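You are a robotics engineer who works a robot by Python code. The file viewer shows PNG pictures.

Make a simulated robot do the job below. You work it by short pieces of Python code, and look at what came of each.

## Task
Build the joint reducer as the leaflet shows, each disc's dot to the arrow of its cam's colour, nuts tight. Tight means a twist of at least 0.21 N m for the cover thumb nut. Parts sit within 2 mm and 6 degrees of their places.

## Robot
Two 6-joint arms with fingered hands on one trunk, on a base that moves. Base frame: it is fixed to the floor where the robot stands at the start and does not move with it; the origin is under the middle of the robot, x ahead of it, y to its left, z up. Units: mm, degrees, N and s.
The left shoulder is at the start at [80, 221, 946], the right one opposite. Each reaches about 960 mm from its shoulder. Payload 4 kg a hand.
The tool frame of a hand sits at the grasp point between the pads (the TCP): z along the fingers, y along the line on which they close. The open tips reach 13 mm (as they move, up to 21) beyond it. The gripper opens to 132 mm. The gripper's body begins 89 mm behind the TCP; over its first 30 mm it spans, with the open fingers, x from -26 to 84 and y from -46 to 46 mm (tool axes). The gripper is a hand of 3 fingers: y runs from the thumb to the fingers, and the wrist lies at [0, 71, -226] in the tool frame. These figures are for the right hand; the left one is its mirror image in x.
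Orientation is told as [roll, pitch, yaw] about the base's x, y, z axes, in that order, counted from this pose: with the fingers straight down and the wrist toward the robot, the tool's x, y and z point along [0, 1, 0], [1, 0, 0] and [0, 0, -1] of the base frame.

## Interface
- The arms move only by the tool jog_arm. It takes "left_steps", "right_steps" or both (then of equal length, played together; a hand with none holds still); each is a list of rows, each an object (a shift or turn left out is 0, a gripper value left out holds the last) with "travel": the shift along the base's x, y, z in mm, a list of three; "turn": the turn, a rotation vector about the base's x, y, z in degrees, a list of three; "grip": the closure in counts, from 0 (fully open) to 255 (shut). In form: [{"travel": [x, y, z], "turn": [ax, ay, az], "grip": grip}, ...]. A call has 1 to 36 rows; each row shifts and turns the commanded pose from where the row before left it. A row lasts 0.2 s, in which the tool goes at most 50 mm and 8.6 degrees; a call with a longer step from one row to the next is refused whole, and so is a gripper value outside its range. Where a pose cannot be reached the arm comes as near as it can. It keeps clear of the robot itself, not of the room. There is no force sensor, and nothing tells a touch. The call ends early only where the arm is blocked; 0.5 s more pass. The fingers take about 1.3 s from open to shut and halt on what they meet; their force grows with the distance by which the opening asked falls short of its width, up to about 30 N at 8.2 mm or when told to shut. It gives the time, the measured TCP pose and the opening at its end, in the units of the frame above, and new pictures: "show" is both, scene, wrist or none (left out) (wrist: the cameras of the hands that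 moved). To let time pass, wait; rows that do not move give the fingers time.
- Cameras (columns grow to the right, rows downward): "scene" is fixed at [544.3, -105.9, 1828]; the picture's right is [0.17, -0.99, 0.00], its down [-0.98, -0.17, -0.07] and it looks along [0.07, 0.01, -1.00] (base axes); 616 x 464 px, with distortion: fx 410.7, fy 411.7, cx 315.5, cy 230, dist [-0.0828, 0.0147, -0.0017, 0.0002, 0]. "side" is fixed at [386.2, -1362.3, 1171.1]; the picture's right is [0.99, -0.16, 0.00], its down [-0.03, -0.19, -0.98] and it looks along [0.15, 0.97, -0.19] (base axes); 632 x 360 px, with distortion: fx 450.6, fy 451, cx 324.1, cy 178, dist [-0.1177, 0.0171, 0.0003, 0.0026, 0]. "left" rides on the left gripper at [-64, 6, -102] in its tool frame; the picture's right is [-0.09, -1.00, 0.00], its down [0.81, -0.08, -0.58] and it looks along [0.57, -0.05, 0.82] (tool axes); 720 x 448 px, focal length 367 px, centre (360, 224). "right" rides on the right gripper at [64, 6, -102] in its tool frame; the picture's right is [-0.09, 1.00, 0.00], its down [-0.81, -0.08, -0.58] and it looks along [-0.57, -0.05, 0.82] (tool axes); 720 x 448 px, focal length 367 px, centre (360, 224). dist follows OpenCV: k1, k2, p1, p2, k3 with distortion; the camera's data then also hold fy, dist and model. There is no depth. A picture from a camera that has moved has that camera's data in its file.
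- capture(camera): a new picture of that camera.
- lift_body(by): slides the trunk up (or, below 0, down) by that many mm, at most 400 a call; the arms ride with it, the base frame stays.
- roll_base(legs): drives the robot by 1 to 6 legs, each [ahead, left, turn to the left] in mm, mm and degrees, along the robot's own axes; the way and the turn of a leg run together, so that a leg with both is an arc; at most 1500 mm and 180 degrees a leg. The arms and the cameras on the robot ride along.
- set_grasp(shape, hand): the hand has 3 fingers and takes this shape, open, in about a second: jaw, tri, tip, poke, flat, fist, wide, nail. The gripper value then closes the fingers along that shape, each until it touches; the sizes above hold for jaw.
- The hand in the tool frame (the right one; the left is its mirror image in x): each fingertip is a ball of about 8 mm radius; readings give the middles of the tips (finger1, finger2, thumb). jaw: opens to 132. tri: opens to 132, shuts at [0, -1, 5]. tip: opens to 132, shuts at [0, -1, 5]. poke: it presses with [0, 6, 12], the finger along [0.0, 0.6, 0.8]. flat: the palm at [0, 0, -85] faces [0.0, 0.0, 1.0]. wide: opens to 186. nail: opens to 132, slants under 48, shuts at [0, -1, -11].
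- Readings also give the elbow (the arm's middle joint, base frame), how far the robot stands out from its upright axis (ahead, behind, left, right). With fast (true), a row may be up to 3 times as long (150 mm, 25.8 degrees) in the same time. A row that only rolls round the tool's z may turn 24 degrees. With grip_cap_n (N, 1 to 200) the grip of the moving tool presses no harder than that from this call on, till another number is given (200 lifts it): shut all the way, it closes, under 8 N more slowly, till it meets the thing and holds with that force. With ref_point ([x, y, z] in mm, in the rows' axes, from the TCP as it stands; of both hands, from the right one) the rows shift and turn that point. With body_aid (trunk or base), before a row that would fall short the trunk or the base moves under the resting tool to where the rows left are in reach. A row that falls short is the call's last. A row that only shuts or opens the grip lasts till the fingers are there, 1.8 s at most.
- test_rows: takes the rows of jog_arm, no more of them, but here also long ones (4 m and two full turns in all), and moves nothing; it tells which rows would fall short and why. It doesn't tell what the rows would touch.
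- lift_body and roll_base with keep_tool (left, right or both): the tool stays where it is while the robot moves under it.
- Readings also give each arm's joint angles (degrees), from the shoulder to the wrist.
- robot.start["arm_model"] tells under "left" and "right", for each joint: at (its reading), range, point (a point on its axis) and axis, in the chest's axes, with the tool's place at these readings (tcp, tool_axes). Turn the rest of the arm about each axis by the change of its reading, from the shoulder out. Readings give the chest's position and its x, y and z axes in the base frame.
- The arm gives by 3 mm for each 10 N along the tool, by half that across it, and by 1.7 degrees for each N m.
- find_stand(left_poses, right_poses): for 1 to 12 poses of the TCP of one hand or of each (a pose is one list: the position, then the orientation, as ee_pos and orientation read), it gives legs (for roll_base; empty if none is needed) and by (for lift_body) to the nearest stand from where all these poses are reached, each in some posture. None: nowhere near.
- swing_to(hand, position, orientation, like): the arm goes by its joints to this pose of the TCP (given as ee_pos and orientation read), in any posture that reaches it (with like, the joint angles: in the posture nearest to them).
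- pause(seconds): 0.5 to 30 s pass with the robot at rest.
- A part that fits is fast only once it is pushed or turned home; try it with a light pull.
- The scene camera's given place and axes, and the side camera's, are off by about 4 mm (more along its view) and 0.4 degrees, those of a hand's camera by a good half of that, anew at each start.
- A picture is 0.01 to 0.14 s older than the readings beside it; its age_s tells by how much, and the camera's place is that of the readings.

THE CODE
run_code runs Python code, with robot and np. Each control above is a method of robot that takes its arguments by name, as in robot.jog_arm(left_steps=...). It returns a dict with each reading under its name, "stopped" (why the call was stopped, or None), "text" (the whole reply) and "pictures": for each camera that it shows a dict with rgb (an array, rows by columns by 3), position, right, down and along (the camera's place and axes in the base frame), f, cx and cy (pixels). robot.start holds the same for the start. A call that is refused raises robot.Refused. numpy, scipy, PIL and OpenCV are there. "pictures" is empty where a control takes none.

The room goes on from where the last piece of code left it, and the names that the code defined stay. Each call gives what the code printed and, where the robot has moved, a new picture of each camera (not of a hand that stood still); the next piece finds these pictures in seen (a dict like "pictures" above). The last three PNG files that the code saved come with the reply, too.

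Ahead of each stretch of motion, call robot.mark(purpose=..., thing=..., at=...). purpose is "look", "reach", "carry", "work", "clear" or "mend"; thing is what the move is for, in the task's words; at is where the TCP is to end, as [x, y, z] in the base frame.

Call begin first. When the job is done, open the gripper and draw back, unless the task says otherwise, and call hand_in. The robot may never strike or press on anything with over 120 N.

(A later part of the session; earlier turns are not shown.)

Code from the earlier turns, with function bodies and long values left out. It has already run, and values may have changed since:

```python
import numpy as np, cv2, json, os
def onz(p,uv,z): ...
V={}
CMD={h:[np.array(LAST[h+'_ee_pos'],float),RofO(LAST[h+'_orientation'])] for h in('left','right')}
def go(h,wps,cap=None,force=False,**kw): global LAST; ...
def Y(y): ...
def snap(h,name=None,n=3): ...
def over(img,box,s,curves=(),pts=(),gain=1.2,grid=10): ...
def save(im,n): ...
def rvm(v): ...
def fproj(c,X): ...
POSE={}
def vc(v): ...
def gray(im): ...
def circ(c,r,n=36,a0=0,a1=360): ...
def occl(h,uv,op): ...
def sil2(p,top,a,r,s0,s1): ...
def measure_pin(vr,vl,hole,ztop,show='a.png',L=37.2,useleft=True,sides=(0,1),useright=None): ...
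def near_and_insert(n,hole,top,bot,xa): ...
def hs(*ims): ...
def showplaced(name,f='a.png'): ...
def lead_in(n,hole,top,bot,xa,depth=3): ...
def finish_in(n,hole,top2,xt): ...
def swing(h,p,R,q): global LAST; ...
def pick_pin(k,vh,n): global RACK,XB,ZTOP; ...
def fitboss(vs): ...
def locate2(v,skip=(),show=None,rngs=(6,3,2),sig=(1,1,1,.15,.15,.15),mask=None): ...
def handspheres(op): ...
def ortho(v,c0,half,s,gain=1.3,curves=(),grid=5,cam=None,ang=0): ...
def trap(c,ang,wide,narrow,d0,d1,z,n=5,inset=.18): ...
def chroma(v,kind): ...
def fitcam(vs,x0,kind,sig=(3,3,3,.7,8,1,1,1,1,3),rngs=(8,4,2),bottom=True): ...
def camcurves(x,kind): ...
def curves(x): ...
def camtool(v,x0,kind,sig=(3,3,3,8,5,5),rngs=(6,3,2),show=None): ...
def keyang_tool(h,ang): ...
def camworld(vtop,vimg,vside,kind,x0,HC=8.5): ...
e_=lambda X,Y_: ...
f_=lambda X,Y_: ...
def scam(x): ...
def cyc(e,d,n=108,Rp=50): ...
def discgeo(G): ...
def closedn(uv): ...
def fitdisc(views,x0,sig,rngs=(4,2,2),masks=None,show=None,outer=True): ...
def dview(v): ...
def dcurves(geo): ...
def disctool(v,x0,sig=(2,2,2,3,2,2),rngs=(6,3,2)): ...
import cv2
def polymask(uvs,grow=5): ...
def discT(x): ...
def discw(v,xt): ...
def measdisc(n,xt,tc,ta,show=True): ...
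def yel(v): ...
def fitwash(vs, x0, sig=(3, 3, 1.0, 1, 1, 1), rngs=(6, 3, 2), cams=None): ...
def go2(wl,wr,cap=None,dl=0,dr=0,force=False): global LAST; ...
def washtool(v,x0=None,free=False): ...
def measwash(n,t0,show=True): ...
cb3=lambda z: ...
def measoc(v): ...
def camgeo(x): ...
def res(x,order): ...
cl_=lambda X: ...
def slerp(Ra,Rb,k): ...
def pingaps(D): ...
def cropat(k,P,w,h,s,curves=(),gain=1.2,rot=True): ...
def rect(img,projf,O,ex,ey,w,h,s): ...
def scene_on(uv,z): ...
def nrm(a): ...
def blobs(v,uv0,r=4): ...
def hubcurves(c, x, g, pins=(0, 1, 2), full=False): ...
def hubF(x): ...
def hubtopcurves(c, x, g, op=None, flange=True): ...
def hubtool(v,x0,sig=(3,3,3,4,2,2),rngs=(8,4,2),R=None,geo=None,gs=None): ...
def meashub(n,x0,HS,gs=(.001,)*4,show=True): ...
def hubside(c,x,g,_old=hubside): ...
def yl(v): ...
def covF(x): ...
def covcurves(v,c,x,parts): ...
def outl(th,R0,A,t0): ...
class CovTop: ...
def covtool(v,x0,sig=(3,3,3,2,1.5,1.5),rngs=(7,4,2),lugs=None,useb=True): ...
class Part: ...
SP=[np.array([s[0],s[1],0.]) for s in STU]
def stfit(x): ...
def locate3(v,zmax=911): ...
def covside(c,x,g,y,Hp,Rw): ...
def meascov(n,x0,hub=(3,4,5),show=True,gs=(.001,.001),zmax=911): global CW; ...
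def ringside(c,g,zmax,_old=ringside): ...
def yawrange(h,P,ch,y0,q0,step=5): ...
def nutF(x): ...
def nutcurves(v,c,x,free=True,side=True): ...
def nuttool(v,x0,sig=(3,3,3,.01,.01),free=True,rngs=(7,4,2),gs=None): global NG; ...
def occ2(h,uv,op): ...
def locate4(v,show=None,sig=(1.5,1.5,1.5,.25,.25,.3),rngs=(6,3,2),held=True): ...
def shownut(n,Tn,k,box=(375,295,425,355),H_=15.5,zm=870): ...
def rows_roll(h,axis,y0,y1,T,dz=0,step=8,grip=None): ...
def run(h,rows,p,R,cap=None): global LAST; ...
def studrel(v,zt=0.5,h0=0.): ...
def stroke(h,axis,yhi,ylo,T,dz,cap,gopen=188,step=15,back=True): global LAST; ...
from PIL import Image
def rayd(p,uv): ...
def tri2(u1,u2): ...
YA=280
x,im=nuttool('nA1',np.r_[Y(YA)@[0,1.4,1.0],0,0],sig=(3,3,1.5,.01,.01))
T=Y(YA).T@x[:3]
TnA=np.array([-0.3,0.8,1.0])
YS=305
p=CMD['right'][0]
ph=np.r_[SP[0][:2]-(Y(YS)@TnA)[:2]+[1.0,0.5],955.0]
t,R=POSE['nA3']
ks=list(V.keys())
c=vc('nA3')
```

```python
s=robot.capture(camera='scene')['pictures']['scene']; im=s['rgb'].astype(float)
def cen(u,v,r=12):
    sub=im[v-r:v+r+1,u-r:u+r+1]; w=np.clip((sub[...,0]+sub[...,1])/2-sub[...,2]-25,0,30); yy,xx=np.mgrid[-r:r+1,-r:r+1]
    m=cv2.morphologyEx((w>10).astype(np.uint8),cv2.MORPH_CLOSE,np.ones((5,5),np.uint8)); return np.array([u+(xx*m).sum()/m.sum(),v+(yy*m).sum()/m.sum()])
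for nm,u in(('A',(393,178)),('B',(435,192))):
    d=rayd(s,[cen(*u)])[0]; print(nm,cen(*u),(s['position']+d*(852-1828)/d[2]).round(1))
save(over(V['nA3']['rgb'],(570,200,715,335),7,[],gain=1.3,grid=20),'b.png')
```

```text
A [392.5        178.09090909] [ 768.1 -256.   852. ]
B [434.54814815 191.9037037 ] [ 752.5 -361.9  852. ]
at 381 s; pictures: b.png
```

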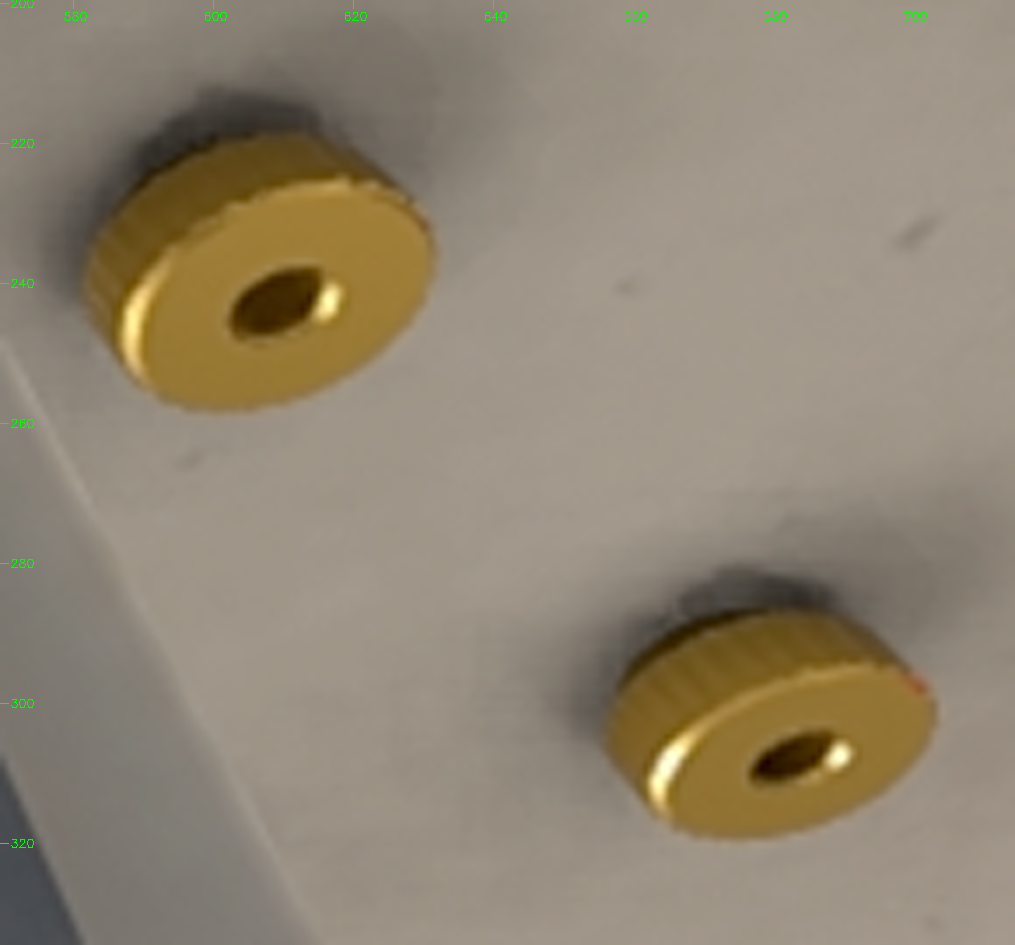

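```python
robot.mark(purpose='mend',thing='thumb nut',at=[762.0,-264.0,853.5])
pA=np.r_[np.array([762.0,-264.0])-(Y(YA)@[0,1.0,0])[:2]+[.5,0],882]
p=CMD['right'][0]
go('right',[((p[0],-100,966),Y(300),170),((760,-200,955),Y(287),170),((pA[0],pA[1],912),Y(YA),170),(pA,Y(YA),170,20)])
snap('right','nA4')
x,im=nuttool('nA4',np.r_[Y(YA)@[0,1.,27.0],0,0],sig=(3,3,3,.01,.01))
x,im=nuttool('nA4',np.r_[Y(YA)@[0,1.,27.0],0,0],sig=(3,3,.01,.01,.01),gs=[.001,.3,.4,.1]); save(im,'b.png')
```

```text
right t 382.9 stopped None pos [761.9, -261.9, 880.3] ori [0.0, 0.1, -79.7] d [-0.4  1.1 -1.7] [0.1  0.02 0.3 ] open 42.8 tips [[12.0, 29.3, 4.5], [-12.4, 29.4, 5.2], [0.0, -31.0, 3.9]]
nA4 nut [  1.39  -0.27 -24.23   0.    -0.    14.     5.01  14.45   9.89] 70 61 tool [ 1.32  0.5  24.23]
nA4 nut [  0.07  -0.33 -27.     0.    -0.    14.     5.05  14.79   9.94] 70 60 tool [1.0e-02 3.4e-01 2.7e+01]
at 383 s; pictures: scene, right, side, b.png
```

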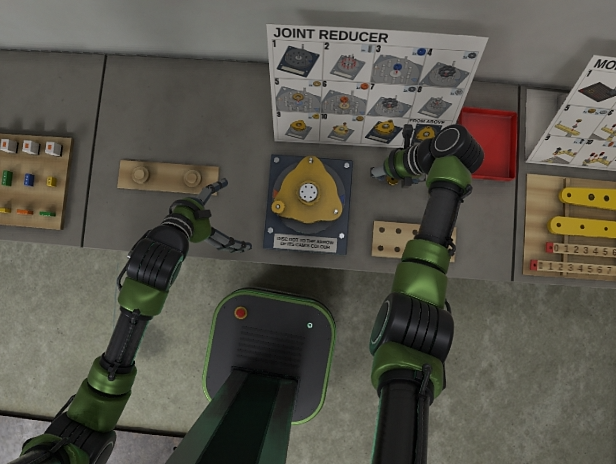

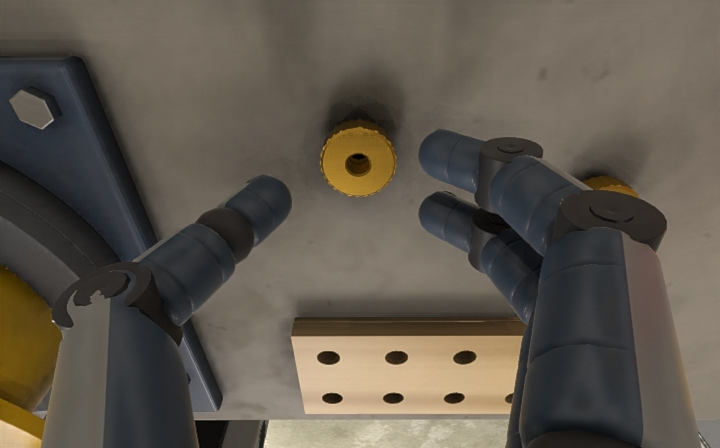

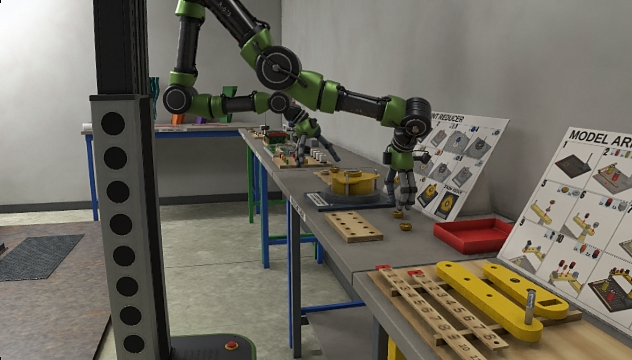

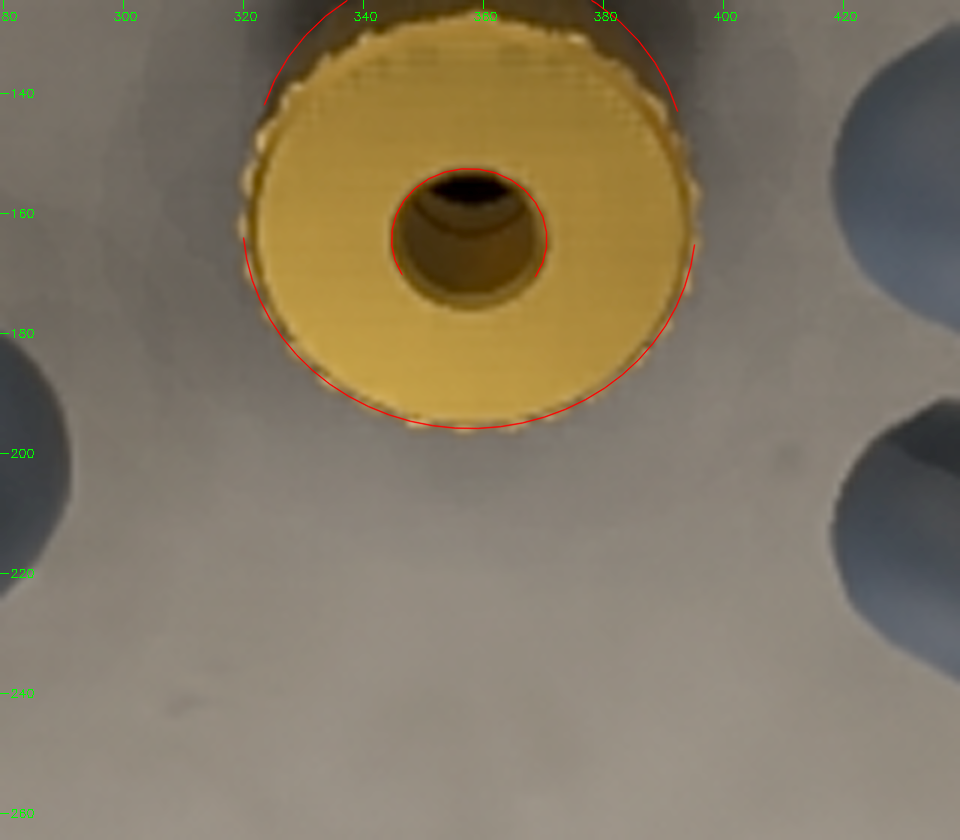

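```python
p=CMD['right'][0]+Y(YA)@[0.9,-0.5,0]; p[2]=854.2
go('right',[(p,Y(YA),170,14)])
snap('right','nA5'); x,im=nuttool('nA5',np.r_[Y(YA)@[0,1.,-1.0],0,0],sig=(3,3,1.5,.01,.01)); save(im,'b.png')
```

```text
right t 383.8 stopped None pos [762.0, -261.8, 854.9] ori [0.1, 0.0, -79.7] d [-1.1  0.6  0.7] [ 0.02 -0.1   0.3 ] open 43.4 tips [[12.0, 29.3, 4.5], [-12.4, 29.4, 5.2], [0.0, -31.0, 3.9]]
nA5 nut [ 1.45 -0.88  2.4  -0.    0.   14.    5.01 14.45  9.89] 70 49 tool [ 1.27  1.12 -2.4 ]
at 384 s; pictures: scene, right, side, b.png
```

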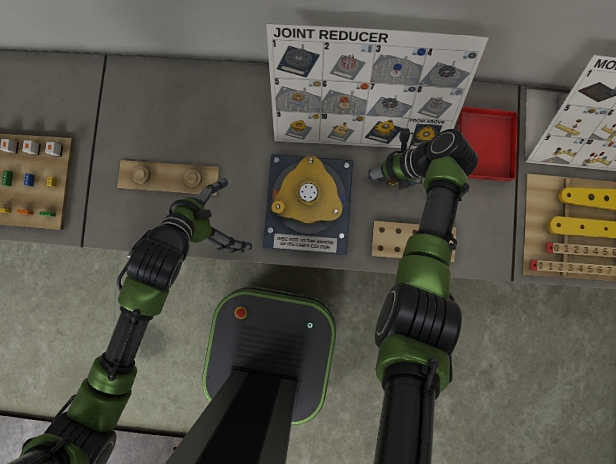

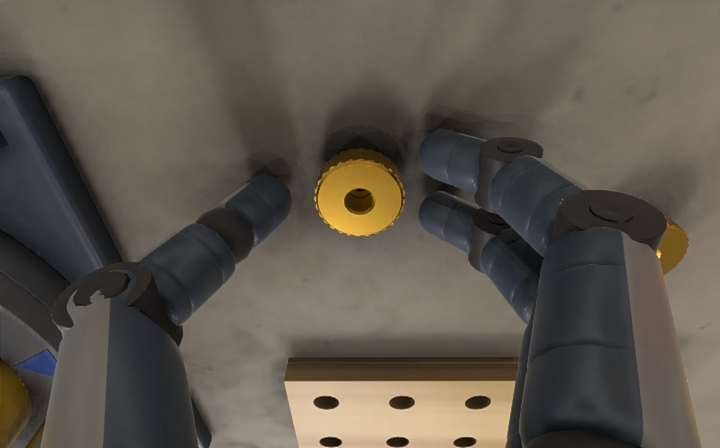

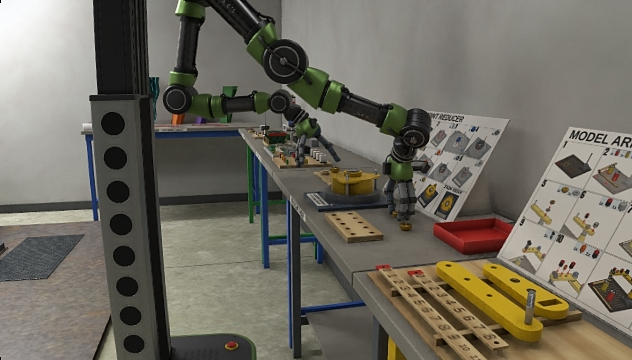

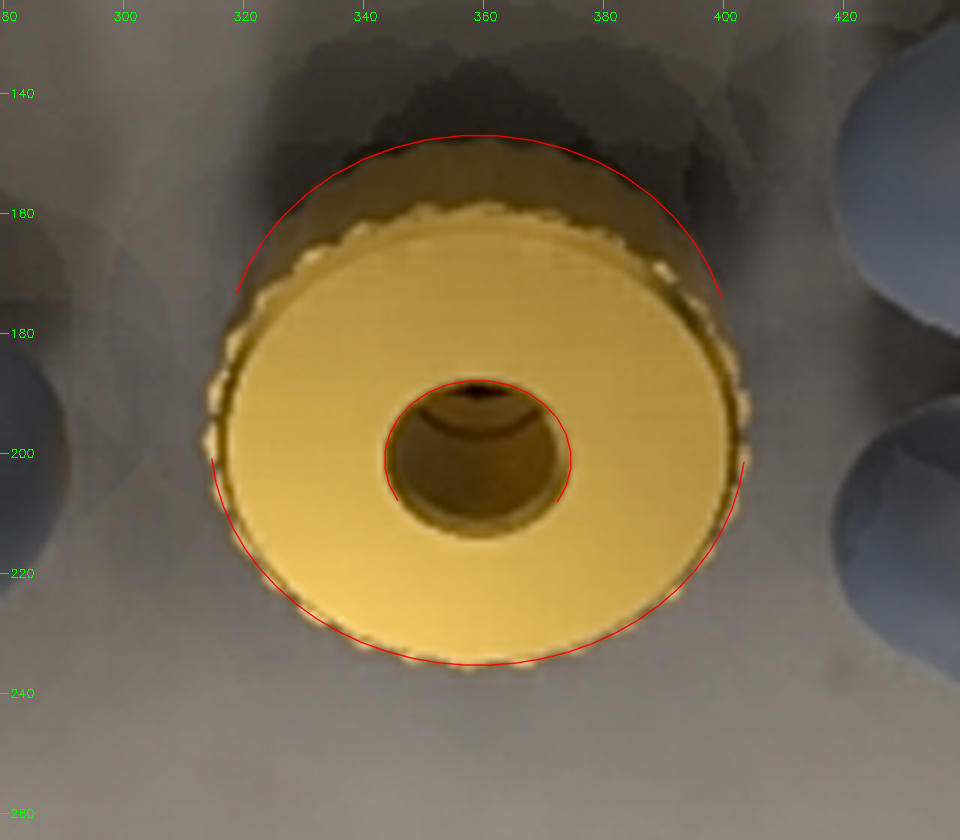

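```python
p=CMD['right'][0]+[0,0,-1.1]
go('right',[(p,Y(YA),170),(p,Y(YA),255)],cap=8)
snap('right','nA6'); x2,im2=nuttool('nA6',x,sig=(2,2,1.5,.01,.01),free=False)
robot.mark(purpose='carry',thing='thumb nut',at=[756.1,-65.1,935.0])
go('right',[(p+[0,0,24],Y(YA),255,8)])
snap('right','nA7'); x3,im3=nuttool('nA7',x2,sig=(2,2,1.5,.01,.01),free=False); save(hs(im2,im3),'b.png')
```

```text
right t 384.9 stopped None pos [763.8, -261.4, 854.2] ori [0.1, 0.2, -79.6] d [0.7 1.  1.1] [ 0.21 -0.06  0.4 ] open 21.6 tips [[12.4, 17.8, 4.4], [-12.6, 19.7, 3.9], [0.3, -20.9, 4.4]]
nA6 nut [ 0.78 -0.6   3.45  0.    0.   14.    5.01 14.45  9.89] 50 39 tool [ 0.67  0.73 -3.45]
right t 386.3 stopped None pos [764.5, -263.4, 877.5] ori [0.1, 0.1, -79.7] d [ 1.4 -1.   0.4] [ 0.12 -0.08  0.3 ] open 22.1 tips [[12.4, 17.8, 4.4], [-11.8, 18.6, 5.5], [-0.1, -18.9, 4.0]]
nA7 nut [-0.79 -1.05  1.7   0.    0.   14.    5.01 14.45  9.89] 50 38 tool [-0.97  0.9  -1.7 ]
at 386 s; pictures: scene, right, side, b.png
```

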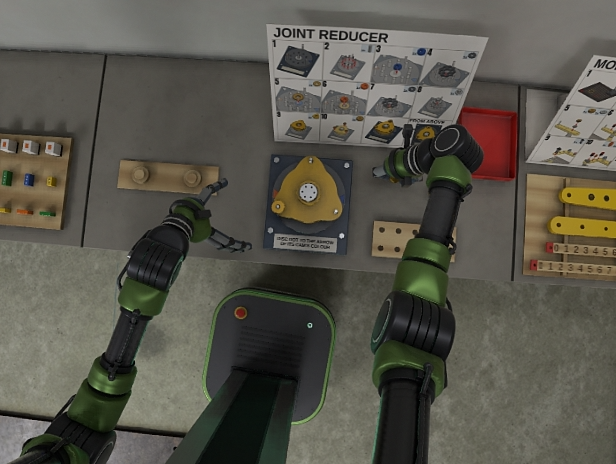

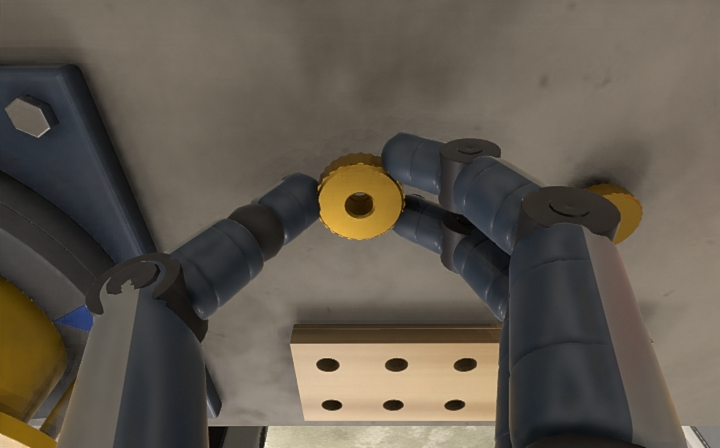

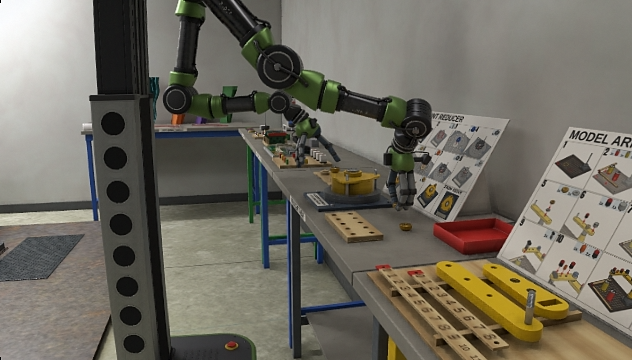

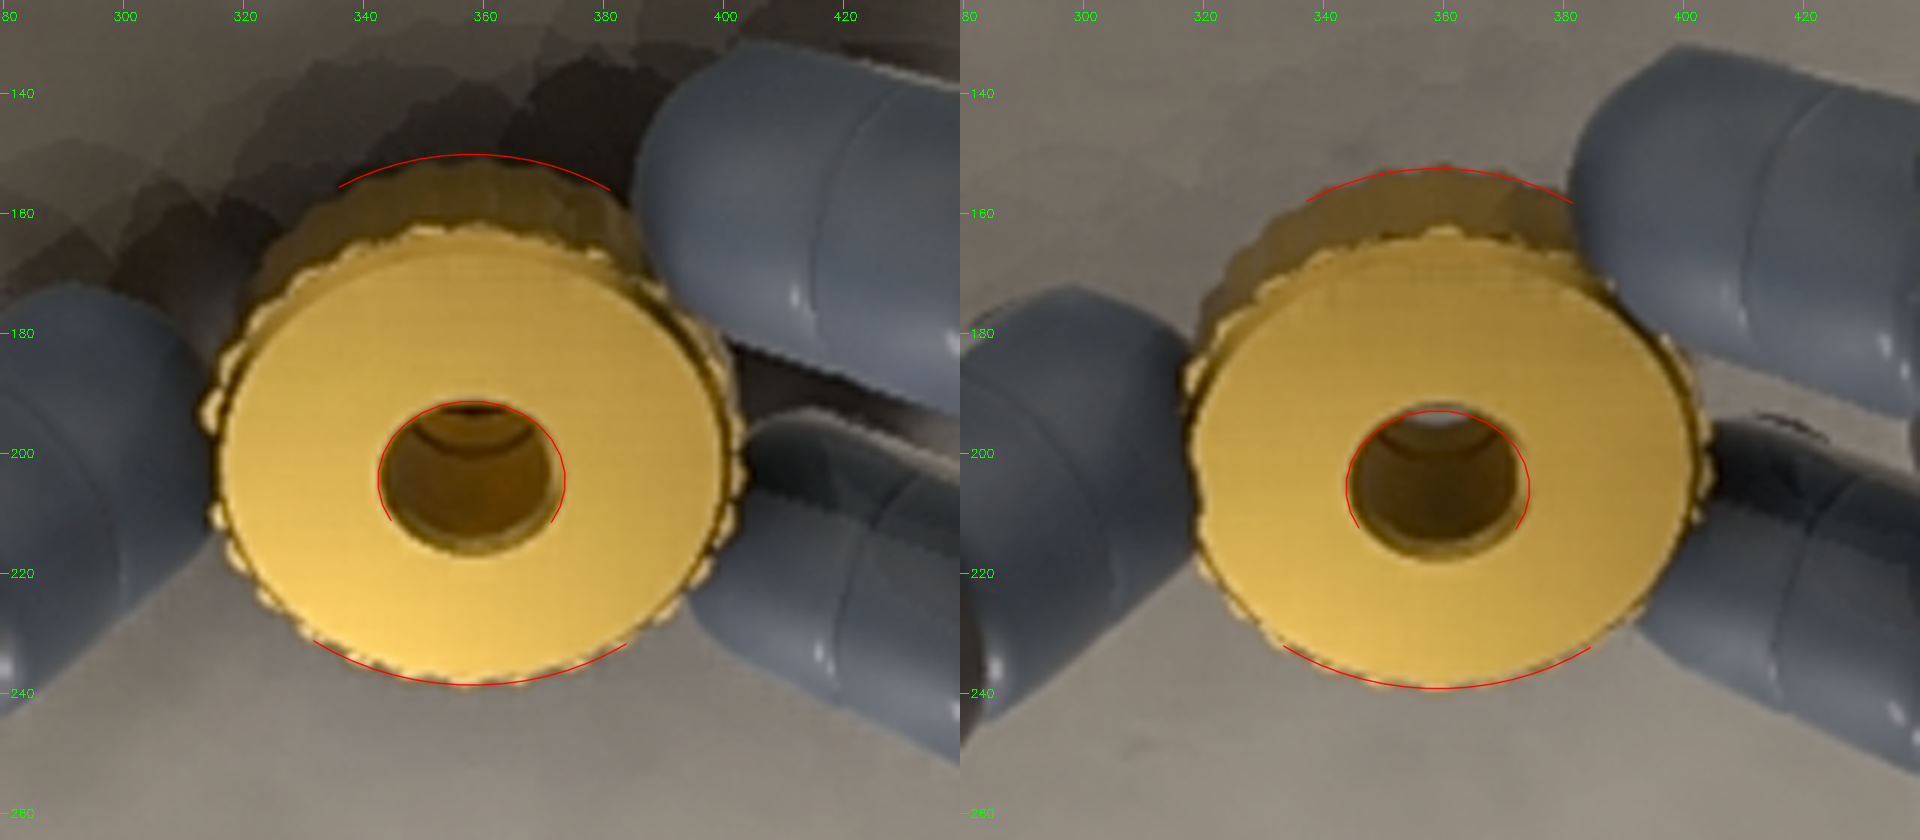

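```python
import time
snap('right','nA8'); time.sleep(1.0); snap('right','nA9')
ims=[]
for v in('nA7','nA8','nA9'):
    print(v,V[v]['rd']['time_s'],V[v]['rd']['right_fingertips'],V[v]['rd']['right_opening'])
    x4,im=nuttool(v,x3,sig=(2,2,1.5,6,6),free=False); ims.append(cv2.resize(np.array(im),None,fx=.66,fy=.66))
Image.fromarray(np.hstack(ims)).save('b.png')
```

```text
nA7 386.3 [[12.4, 17.8, 4.4], [-11.8, 18.6, 5.5], [-0.1, -18.9, 4.0]] 22.1
nA7 nut [-1.06 -1.18  0.76  0.94  2.6  14.    5.01 14.45  9.89] 50 47 tool [-1.24  0.98 -0.76]
nA8 386.3 [[12.4, 17.8, 4.4], [-11.8, 18.6, 5.5], [-0.1, -18.9, 4.0]] 22.1
nA8 nut [-1.05 -1.18  0.78  0.88  2.55 14.    5.01 14.45  9.89] 50 47 tool [-1.24  0.98 -0.78]
nA9 386.3 [[12.4, 17.8, 4.4], [-11.8, 18.6, 5.5], [-0.1, -18.9, 4.0]] 22.1
nA9 nut [-1.05 -1.17  0.77  0.94  2.56 14.    5.01 14.45  9.89] 50 47 tool [-1.24  0.97 -0.77]
at 386 s; pictures: b.png
```

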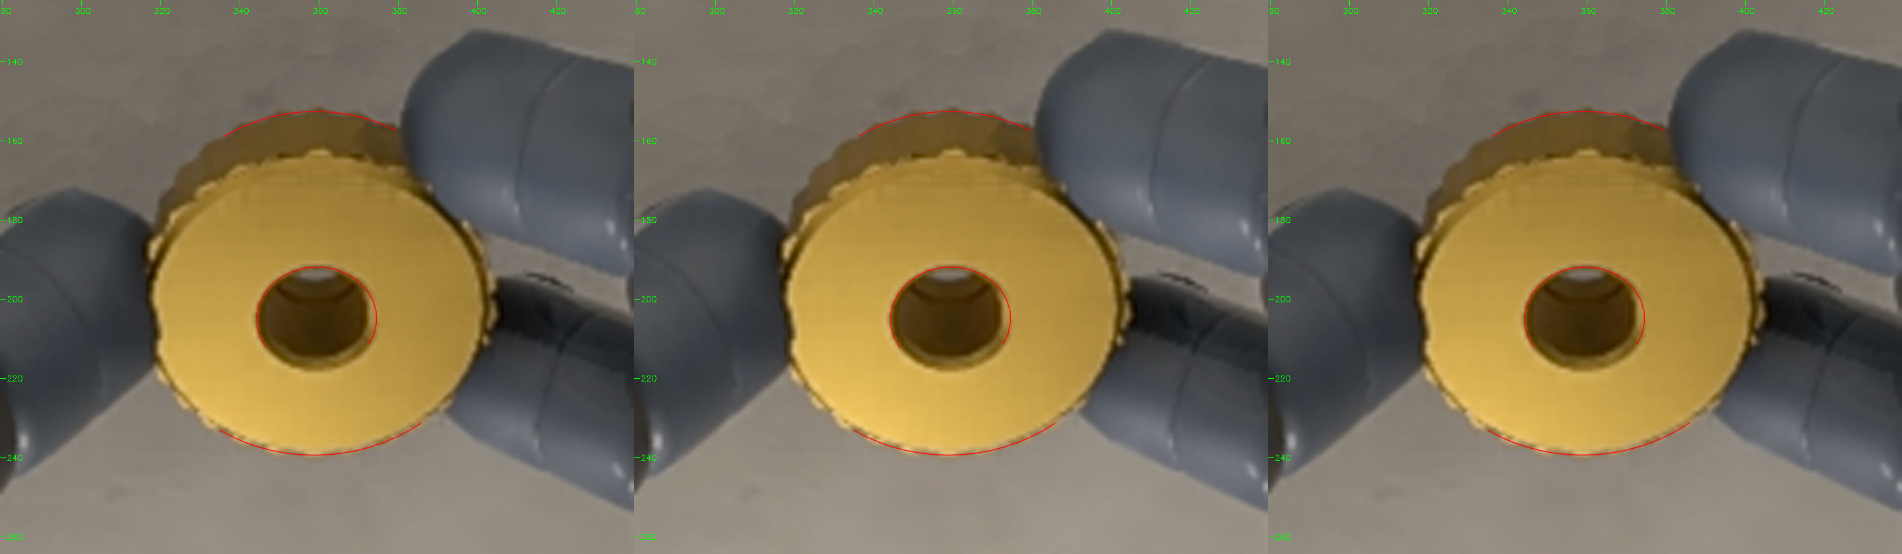

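```python
for v in('nA1','nA2','nA5','nA6','nA7'):
    x0=np.r_[Y(YA)@[0,1,-1.],0,0]
    x4,im=nuttool(v,x0,sig=(2,2,2.5,6,6),free=False,rngs=(6,3,2,2))
# inner features: rows of the hole's rim, ring and far bottom rim
for v in('nA5','nA6','nA7'):
    g=gray(V[v]['rgb']); col=g[184:224,356:361].mean(1); print(v,col.round().astype(int))
```

```text
nA1 nut [ 2.04 -1.38  1.12  1.2   0.73 14.    5.01 14.45  9.89] 50 46 tool [ 1.77  1.71 -1.12]
nA2 nut [ 2.13 -0.42  2.39  1.23  0.72 14.    5.01 14.45  9.89] 50 44 tool [ 2.02  0.78 -2.39]
nA5 nut [ 1.87 -0.85  3.19  0.62  0.36 14.    5.01 14.45  9.89] 50 43 tool [ 1.7   1.16 -3.19]
nA6 nut [ 0.79 -0.61  3.44  0.92  0.64 14.    5.01 14.45  9.89] 50 41 tool [ 0.67  0.74 -3.44]
nA7 nut [-1.09 -1.18  0.69  0.97  2.64 14.    5.01 14.45  9.89] 50 46 tool [-1.28  0.97 -0.69]
nA5 [125 128 128 136  74  20   8  29  41  38  38  38  27  22  28  35  33  32
  32  32  31  30  30  30  32  33  33  50  68  75  96 161 160 156 154 156
 158 160 160 161]
nA6 [130 131 130 133 130 135 139 112  49  12  33  44  42  41  42  30  26  31
  40  39  37  36  36  35  34  34  35  37  38  39  53  79  83  98 166 167
 166 167 165 166]
nA7 [109 110 111 112 113 115 119 123  77  78  86  57  32  29  30  30  24  24
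  26  26  25  24  24  23  23  23  23  24  25  24  27  50  63  71  99 146
 146 144 141 143]
at 386 s; pictures: none, as the robot has not moved
```

```python
def Rz(a): return rvm([0,0,a])
RA=rvm([0,-2.0,0])@Y(YA); RS=Rz(YS-YA)@RA
TnA=np.array([-1.8,0.9,0.0])
p=CMD['right'][0]; ph=np.r_[SP[0][:2]-(RS@TnA)[:2]+[-0.8,0.6],955.0]
go('right',[((p[0],-250,930),Rz(3)@RA,255,28),((762,-205,966),Rz(9)@RA,255,32),((ph[0],ph[1]-20,967),Rz(22)@RA,255,36),((ph[0],ph[1],964),RS,255,20),(ph,RS,255,5)])
snap('right','nA10'); snap('left','nA10m')
locate4('nA10',show='a.png'); locate4('nA10m',held=False,sig=(4,4,4,.4,.4,.4))
t,R=POSE['nA10']; print('nut top - stud tip',(t+R@TnA-SP[0]-[0,0,935.5]).round(2))
cL=vc('nA10m'); nt=t+R@TnA
save(over(V['nA10m']['rgb'],(395,275,455,335),14,[fproj(cL,q) for q in(circ(SP[0]+[0,0,935.5],3.9,30,0,359),circ(SP[0]+[0,0,917.3],3.9,30,0,359),circ(nt-[0,0,1],14.7,40,0,359),circ(nt-[0,0,10],14.7,40,0,359),circ(nt-[0,0,15],10,40,0,359))],gain=1.3,grid=10),'b.png')
```

```text
right t 389.3 stopped None pos [754.9, -61.1, 955.1] ori [2.1, -0.2, -54.9] d [-1.4  1.6  0.1] [ 0.2  -0.02  0.11] open 22.1 tips [[12.4, 17.8, 4.4], [-11.8, 18.6, 5.5], [-0.1, -18.9, 4.0]]
nA10 dpose [ 0.5  -0.49  0.22  0.27  0.04  0.3 ] 222 172 vs cmd [-0.69  0.    0.58]
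nA10m dpose [-1.14 -0.13 -0.45 -0.52 -0.06  0.48] 294 178 vs cmd [-4.83  2.13  0.86]
nut top - stud tip [-1.47  0.6  20.01]
at 389 s; pictures: scene, right, side, a.png, b.png
```

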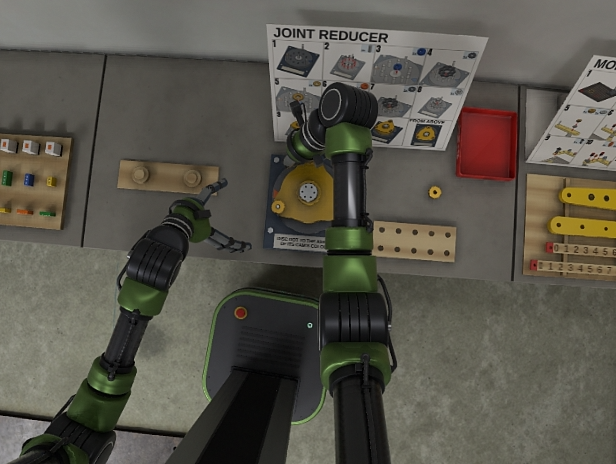

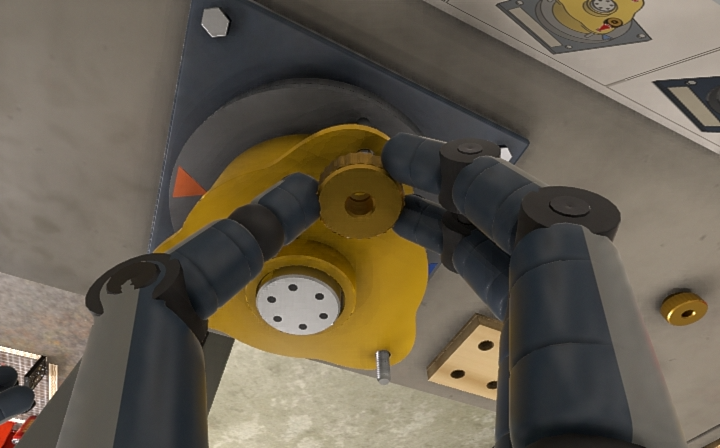

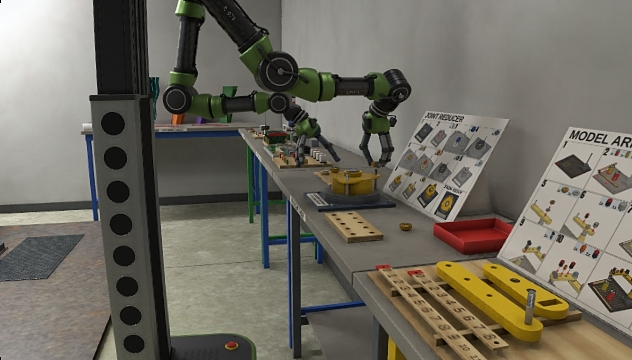

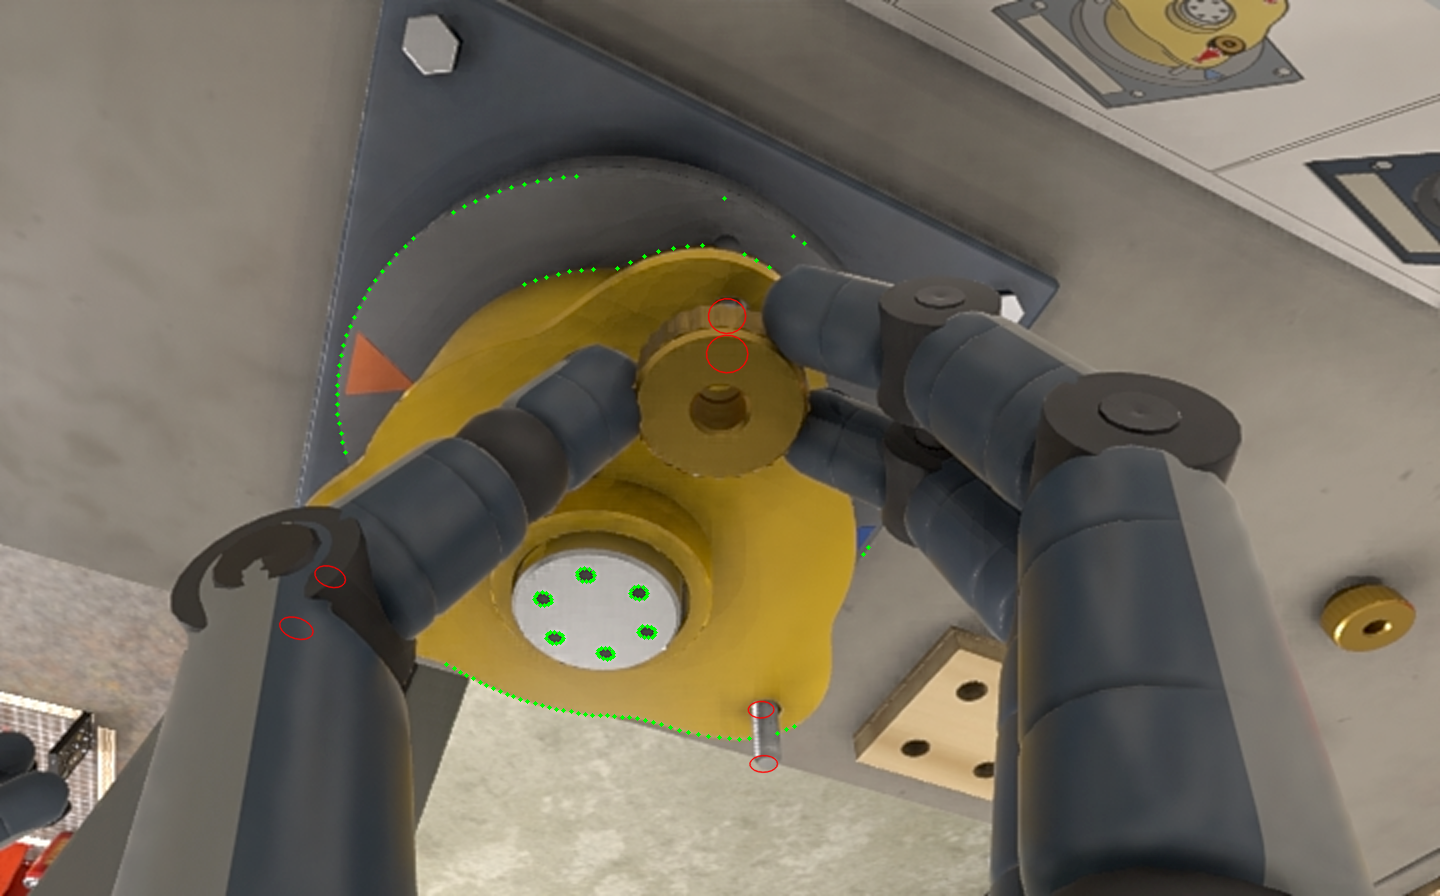

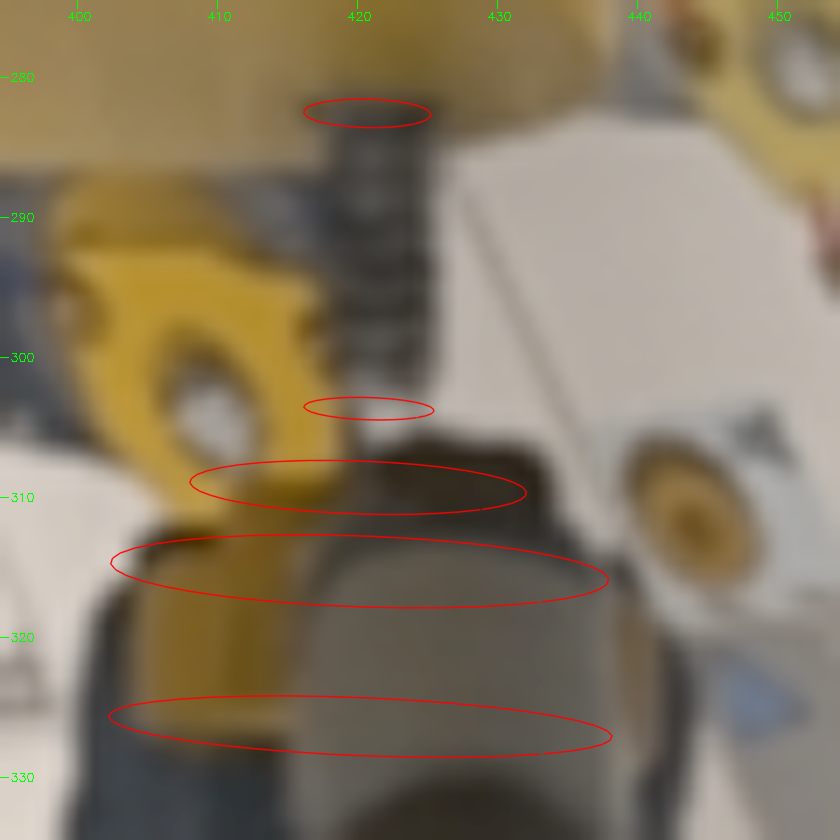

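```python
cR=vc('nA10')
save(hs(over(V['nA10']['rgb'],(315,110,415,245),7,[fproj(cR,q) for q in(circ(SP[0]+[0,0,917.3],3.9,30,0,359),circ(SP[0]+[0,0,873.6],3.9,30,0,359),circ(nt,5,30,0,359))],gain=1.8,grid=10),
 over(V['nA10']['rgb'],(355,330,415,398),13.9,[fproj(cR,q) for q in(circ(SP[2]+[0,0,917.3],3.9,30,0,359),circ(SP[2]+[0,0,935.5],3.9,30,0,359))],gain=1.3,grid=10)),'b.png')
```

```text
at 389 s; pictures: b.png
```

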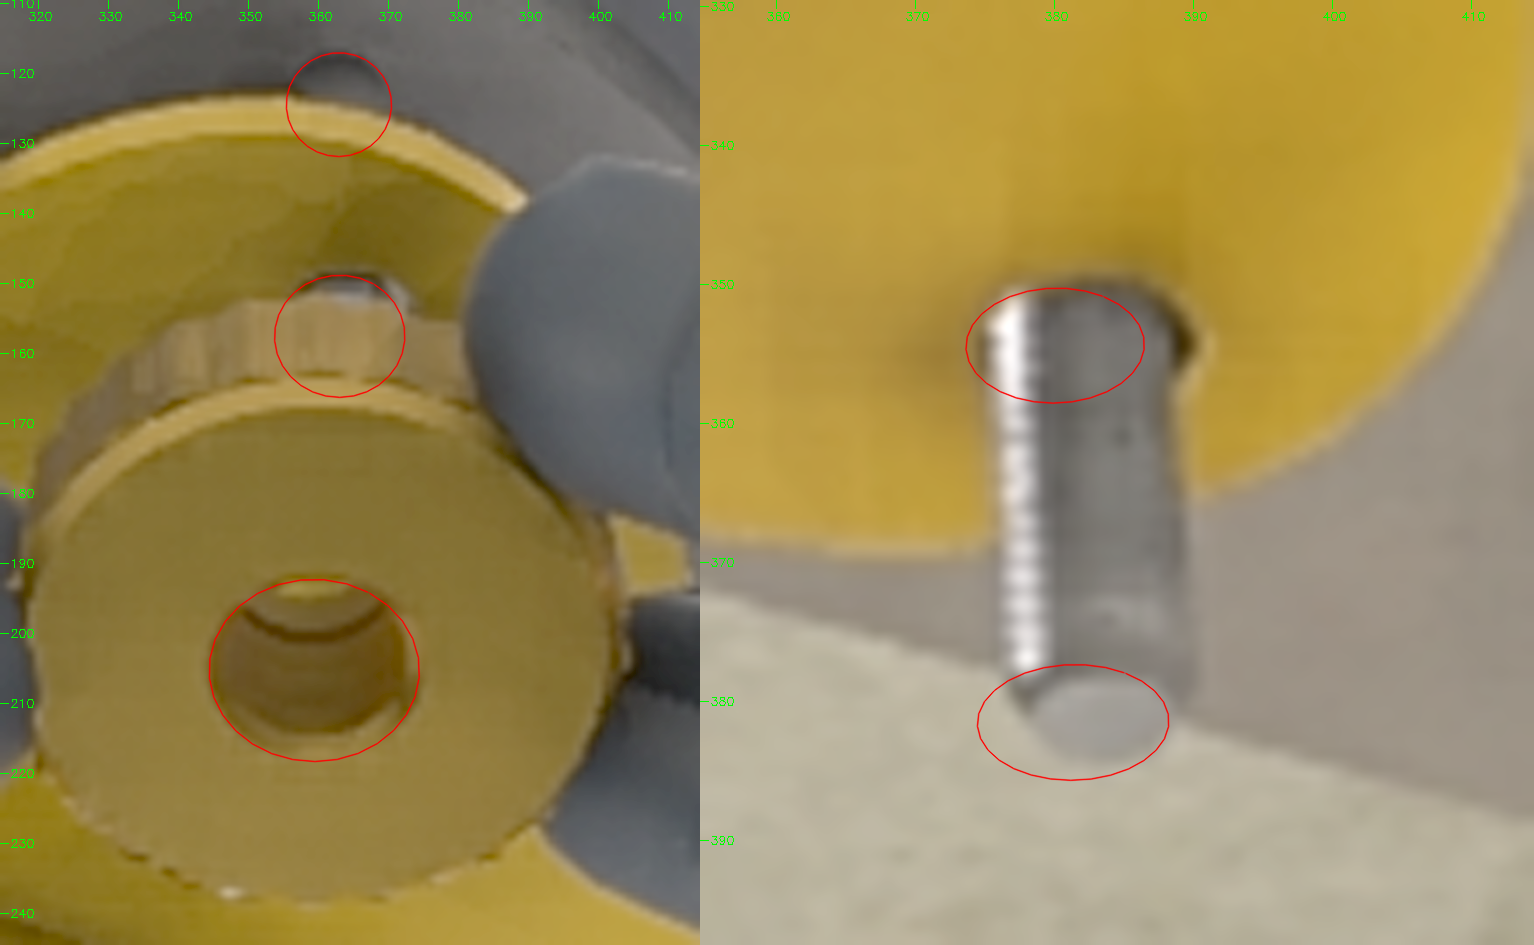

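```python
TnA=np.array([-0.9,0.9,0.5-1.0])
def shownutR(n,Tn,k,box,H_=15.0):
    locate4(n); locate4(n+'m',held=False,sig=(4,4,4,.4,.4,.4)); t,R=POSE[n]; nt=t+R@Tn; nb=nt-[0,0,H_]; e=nb-SP[k]-[0,0,935.5]; print('nut bottom - stud',e.round(2),'in tool',(R.T@np.r_[e[:2],0])[:2].round(2),'gap to cover',round(nb[2]-917.3,2))
    cL=vc(n+'m'); cR=vc(n)
    save(hs(over(V[n+'m']['rgb'],box,14,[fproj(cL,q) for q in(circ(SP[k]+[0,0,935.5],3.9,30,0,359),circ(nt-[0,0,1],14.7,40,0,359),circ(nb,10,40,0,359))],gain=1.4,grid=10),
        over(V[n]['rgb'],(290,110,430,250),6,[fproj(cR,q) for q in(circ(SP[k]+[0,0,873.6],3.9,30,0,359),circ(nt,5,30,0,359))],gain=1.7,grid=20)),'b.png')
p=CMD['right'][0]+Y(YS)@[-.2,1.5,2.3]
go('right',[(p,RS,255)])
snap('right','nA11'); snap('left','nA11m'); shownutR('nA11',TnA,0,(392,275,452,335))
```

```text
right t 389.9 stopped None pos [757.7, -63.2, 954.1] ori [2.1, -0.2, -54.9] d [0.7 0.8 1.4] [ 0.2  -0.02  0.11] open 22.1 tips [[12.4, 17.8, 4.4], [-11.8, 18.6, 5.5], [-0.1, -18.9, 4.0]]
nA11 dpose [ 0.06  0.21 -0.24  0.28  0.    0.2 ] 228 163 vs cmd [-0.22  0.44  0.85]
nA11m dpose [-1.16 -0.34 -0.54 -0.54 -0.01  0.53] 299 175 vs cmd [-4.74  1.92  0.78]
nut bottom - stud [0.4  0.2  3.52] in tool [0.45 0.07] gap to cover 21.72
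at 390 s; pictures: scene, side, b.png
```

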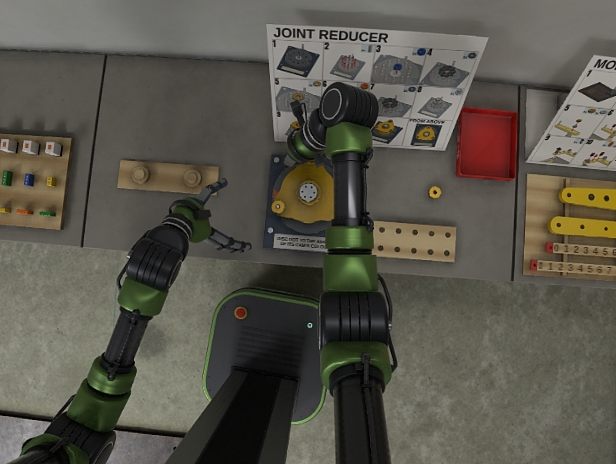

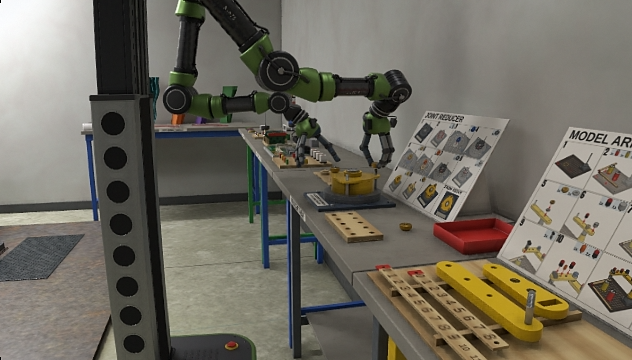

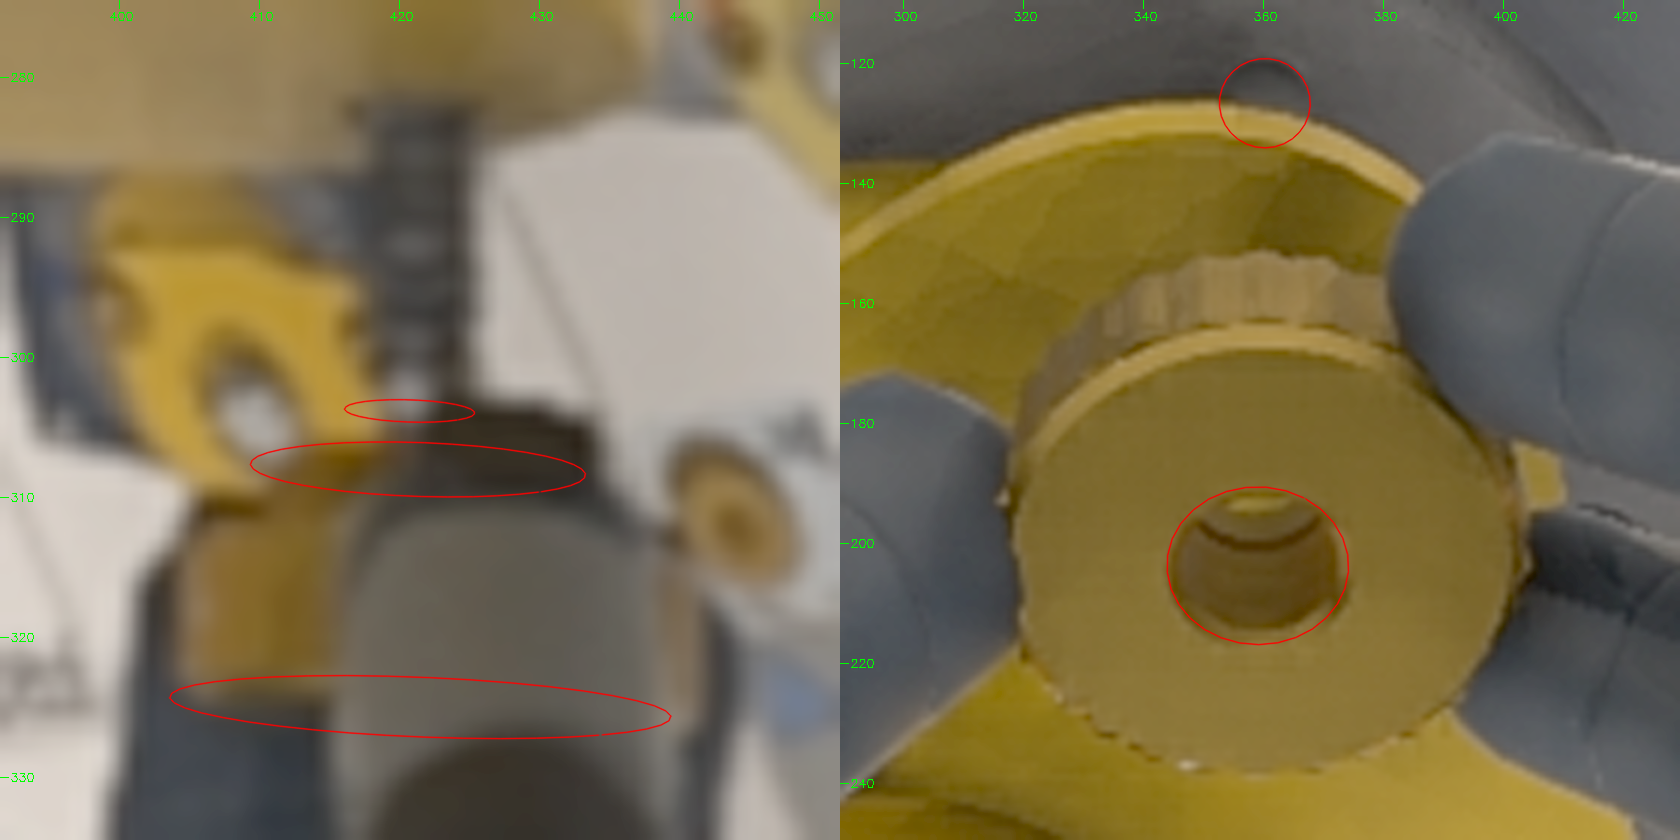

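```python
p=CMD['right'][0]+Y(YS)@[-1.0,0,1.0]
go('right',[(p,RS,255),(p+[0,0,-5.5],RS,255,2)],ease=False)
snap('right','nA12'); snap('left','nA12m'); shownutR('nA12',TnA,0,(392,270,452,330))
```

```text
right t 391.0 stopped None pos [756.3, -63.7, 946.0] ori [2.1, -0.2, -54.9] d [ 0.1  0.9 -0.2] [ 0.2  -0.02  0.11] open 22.9 tips [[12.4, 16.8, 3.9], [-11.2, 18.0, 5.1], [0.3, -20.4, 4.1]]
nA12 dpose [ 0.91 -0.69  0.16  0.32 -0.01  0.02] 222 163 vs cmd [ 0.7  -0.56 -0.01]
nA12m dpose [-1.21 -0.06 -0.56 -0.57 -0.06  0.49] 294 176 vs cmd [-4.75  2.2   0.65]
nut bottom - stud [ 0.5  -1.37 -3.85] in tool [-0.38  1.41] gap to cover 14.35
at 391 s; pictures: scene, right, side, b.png
```

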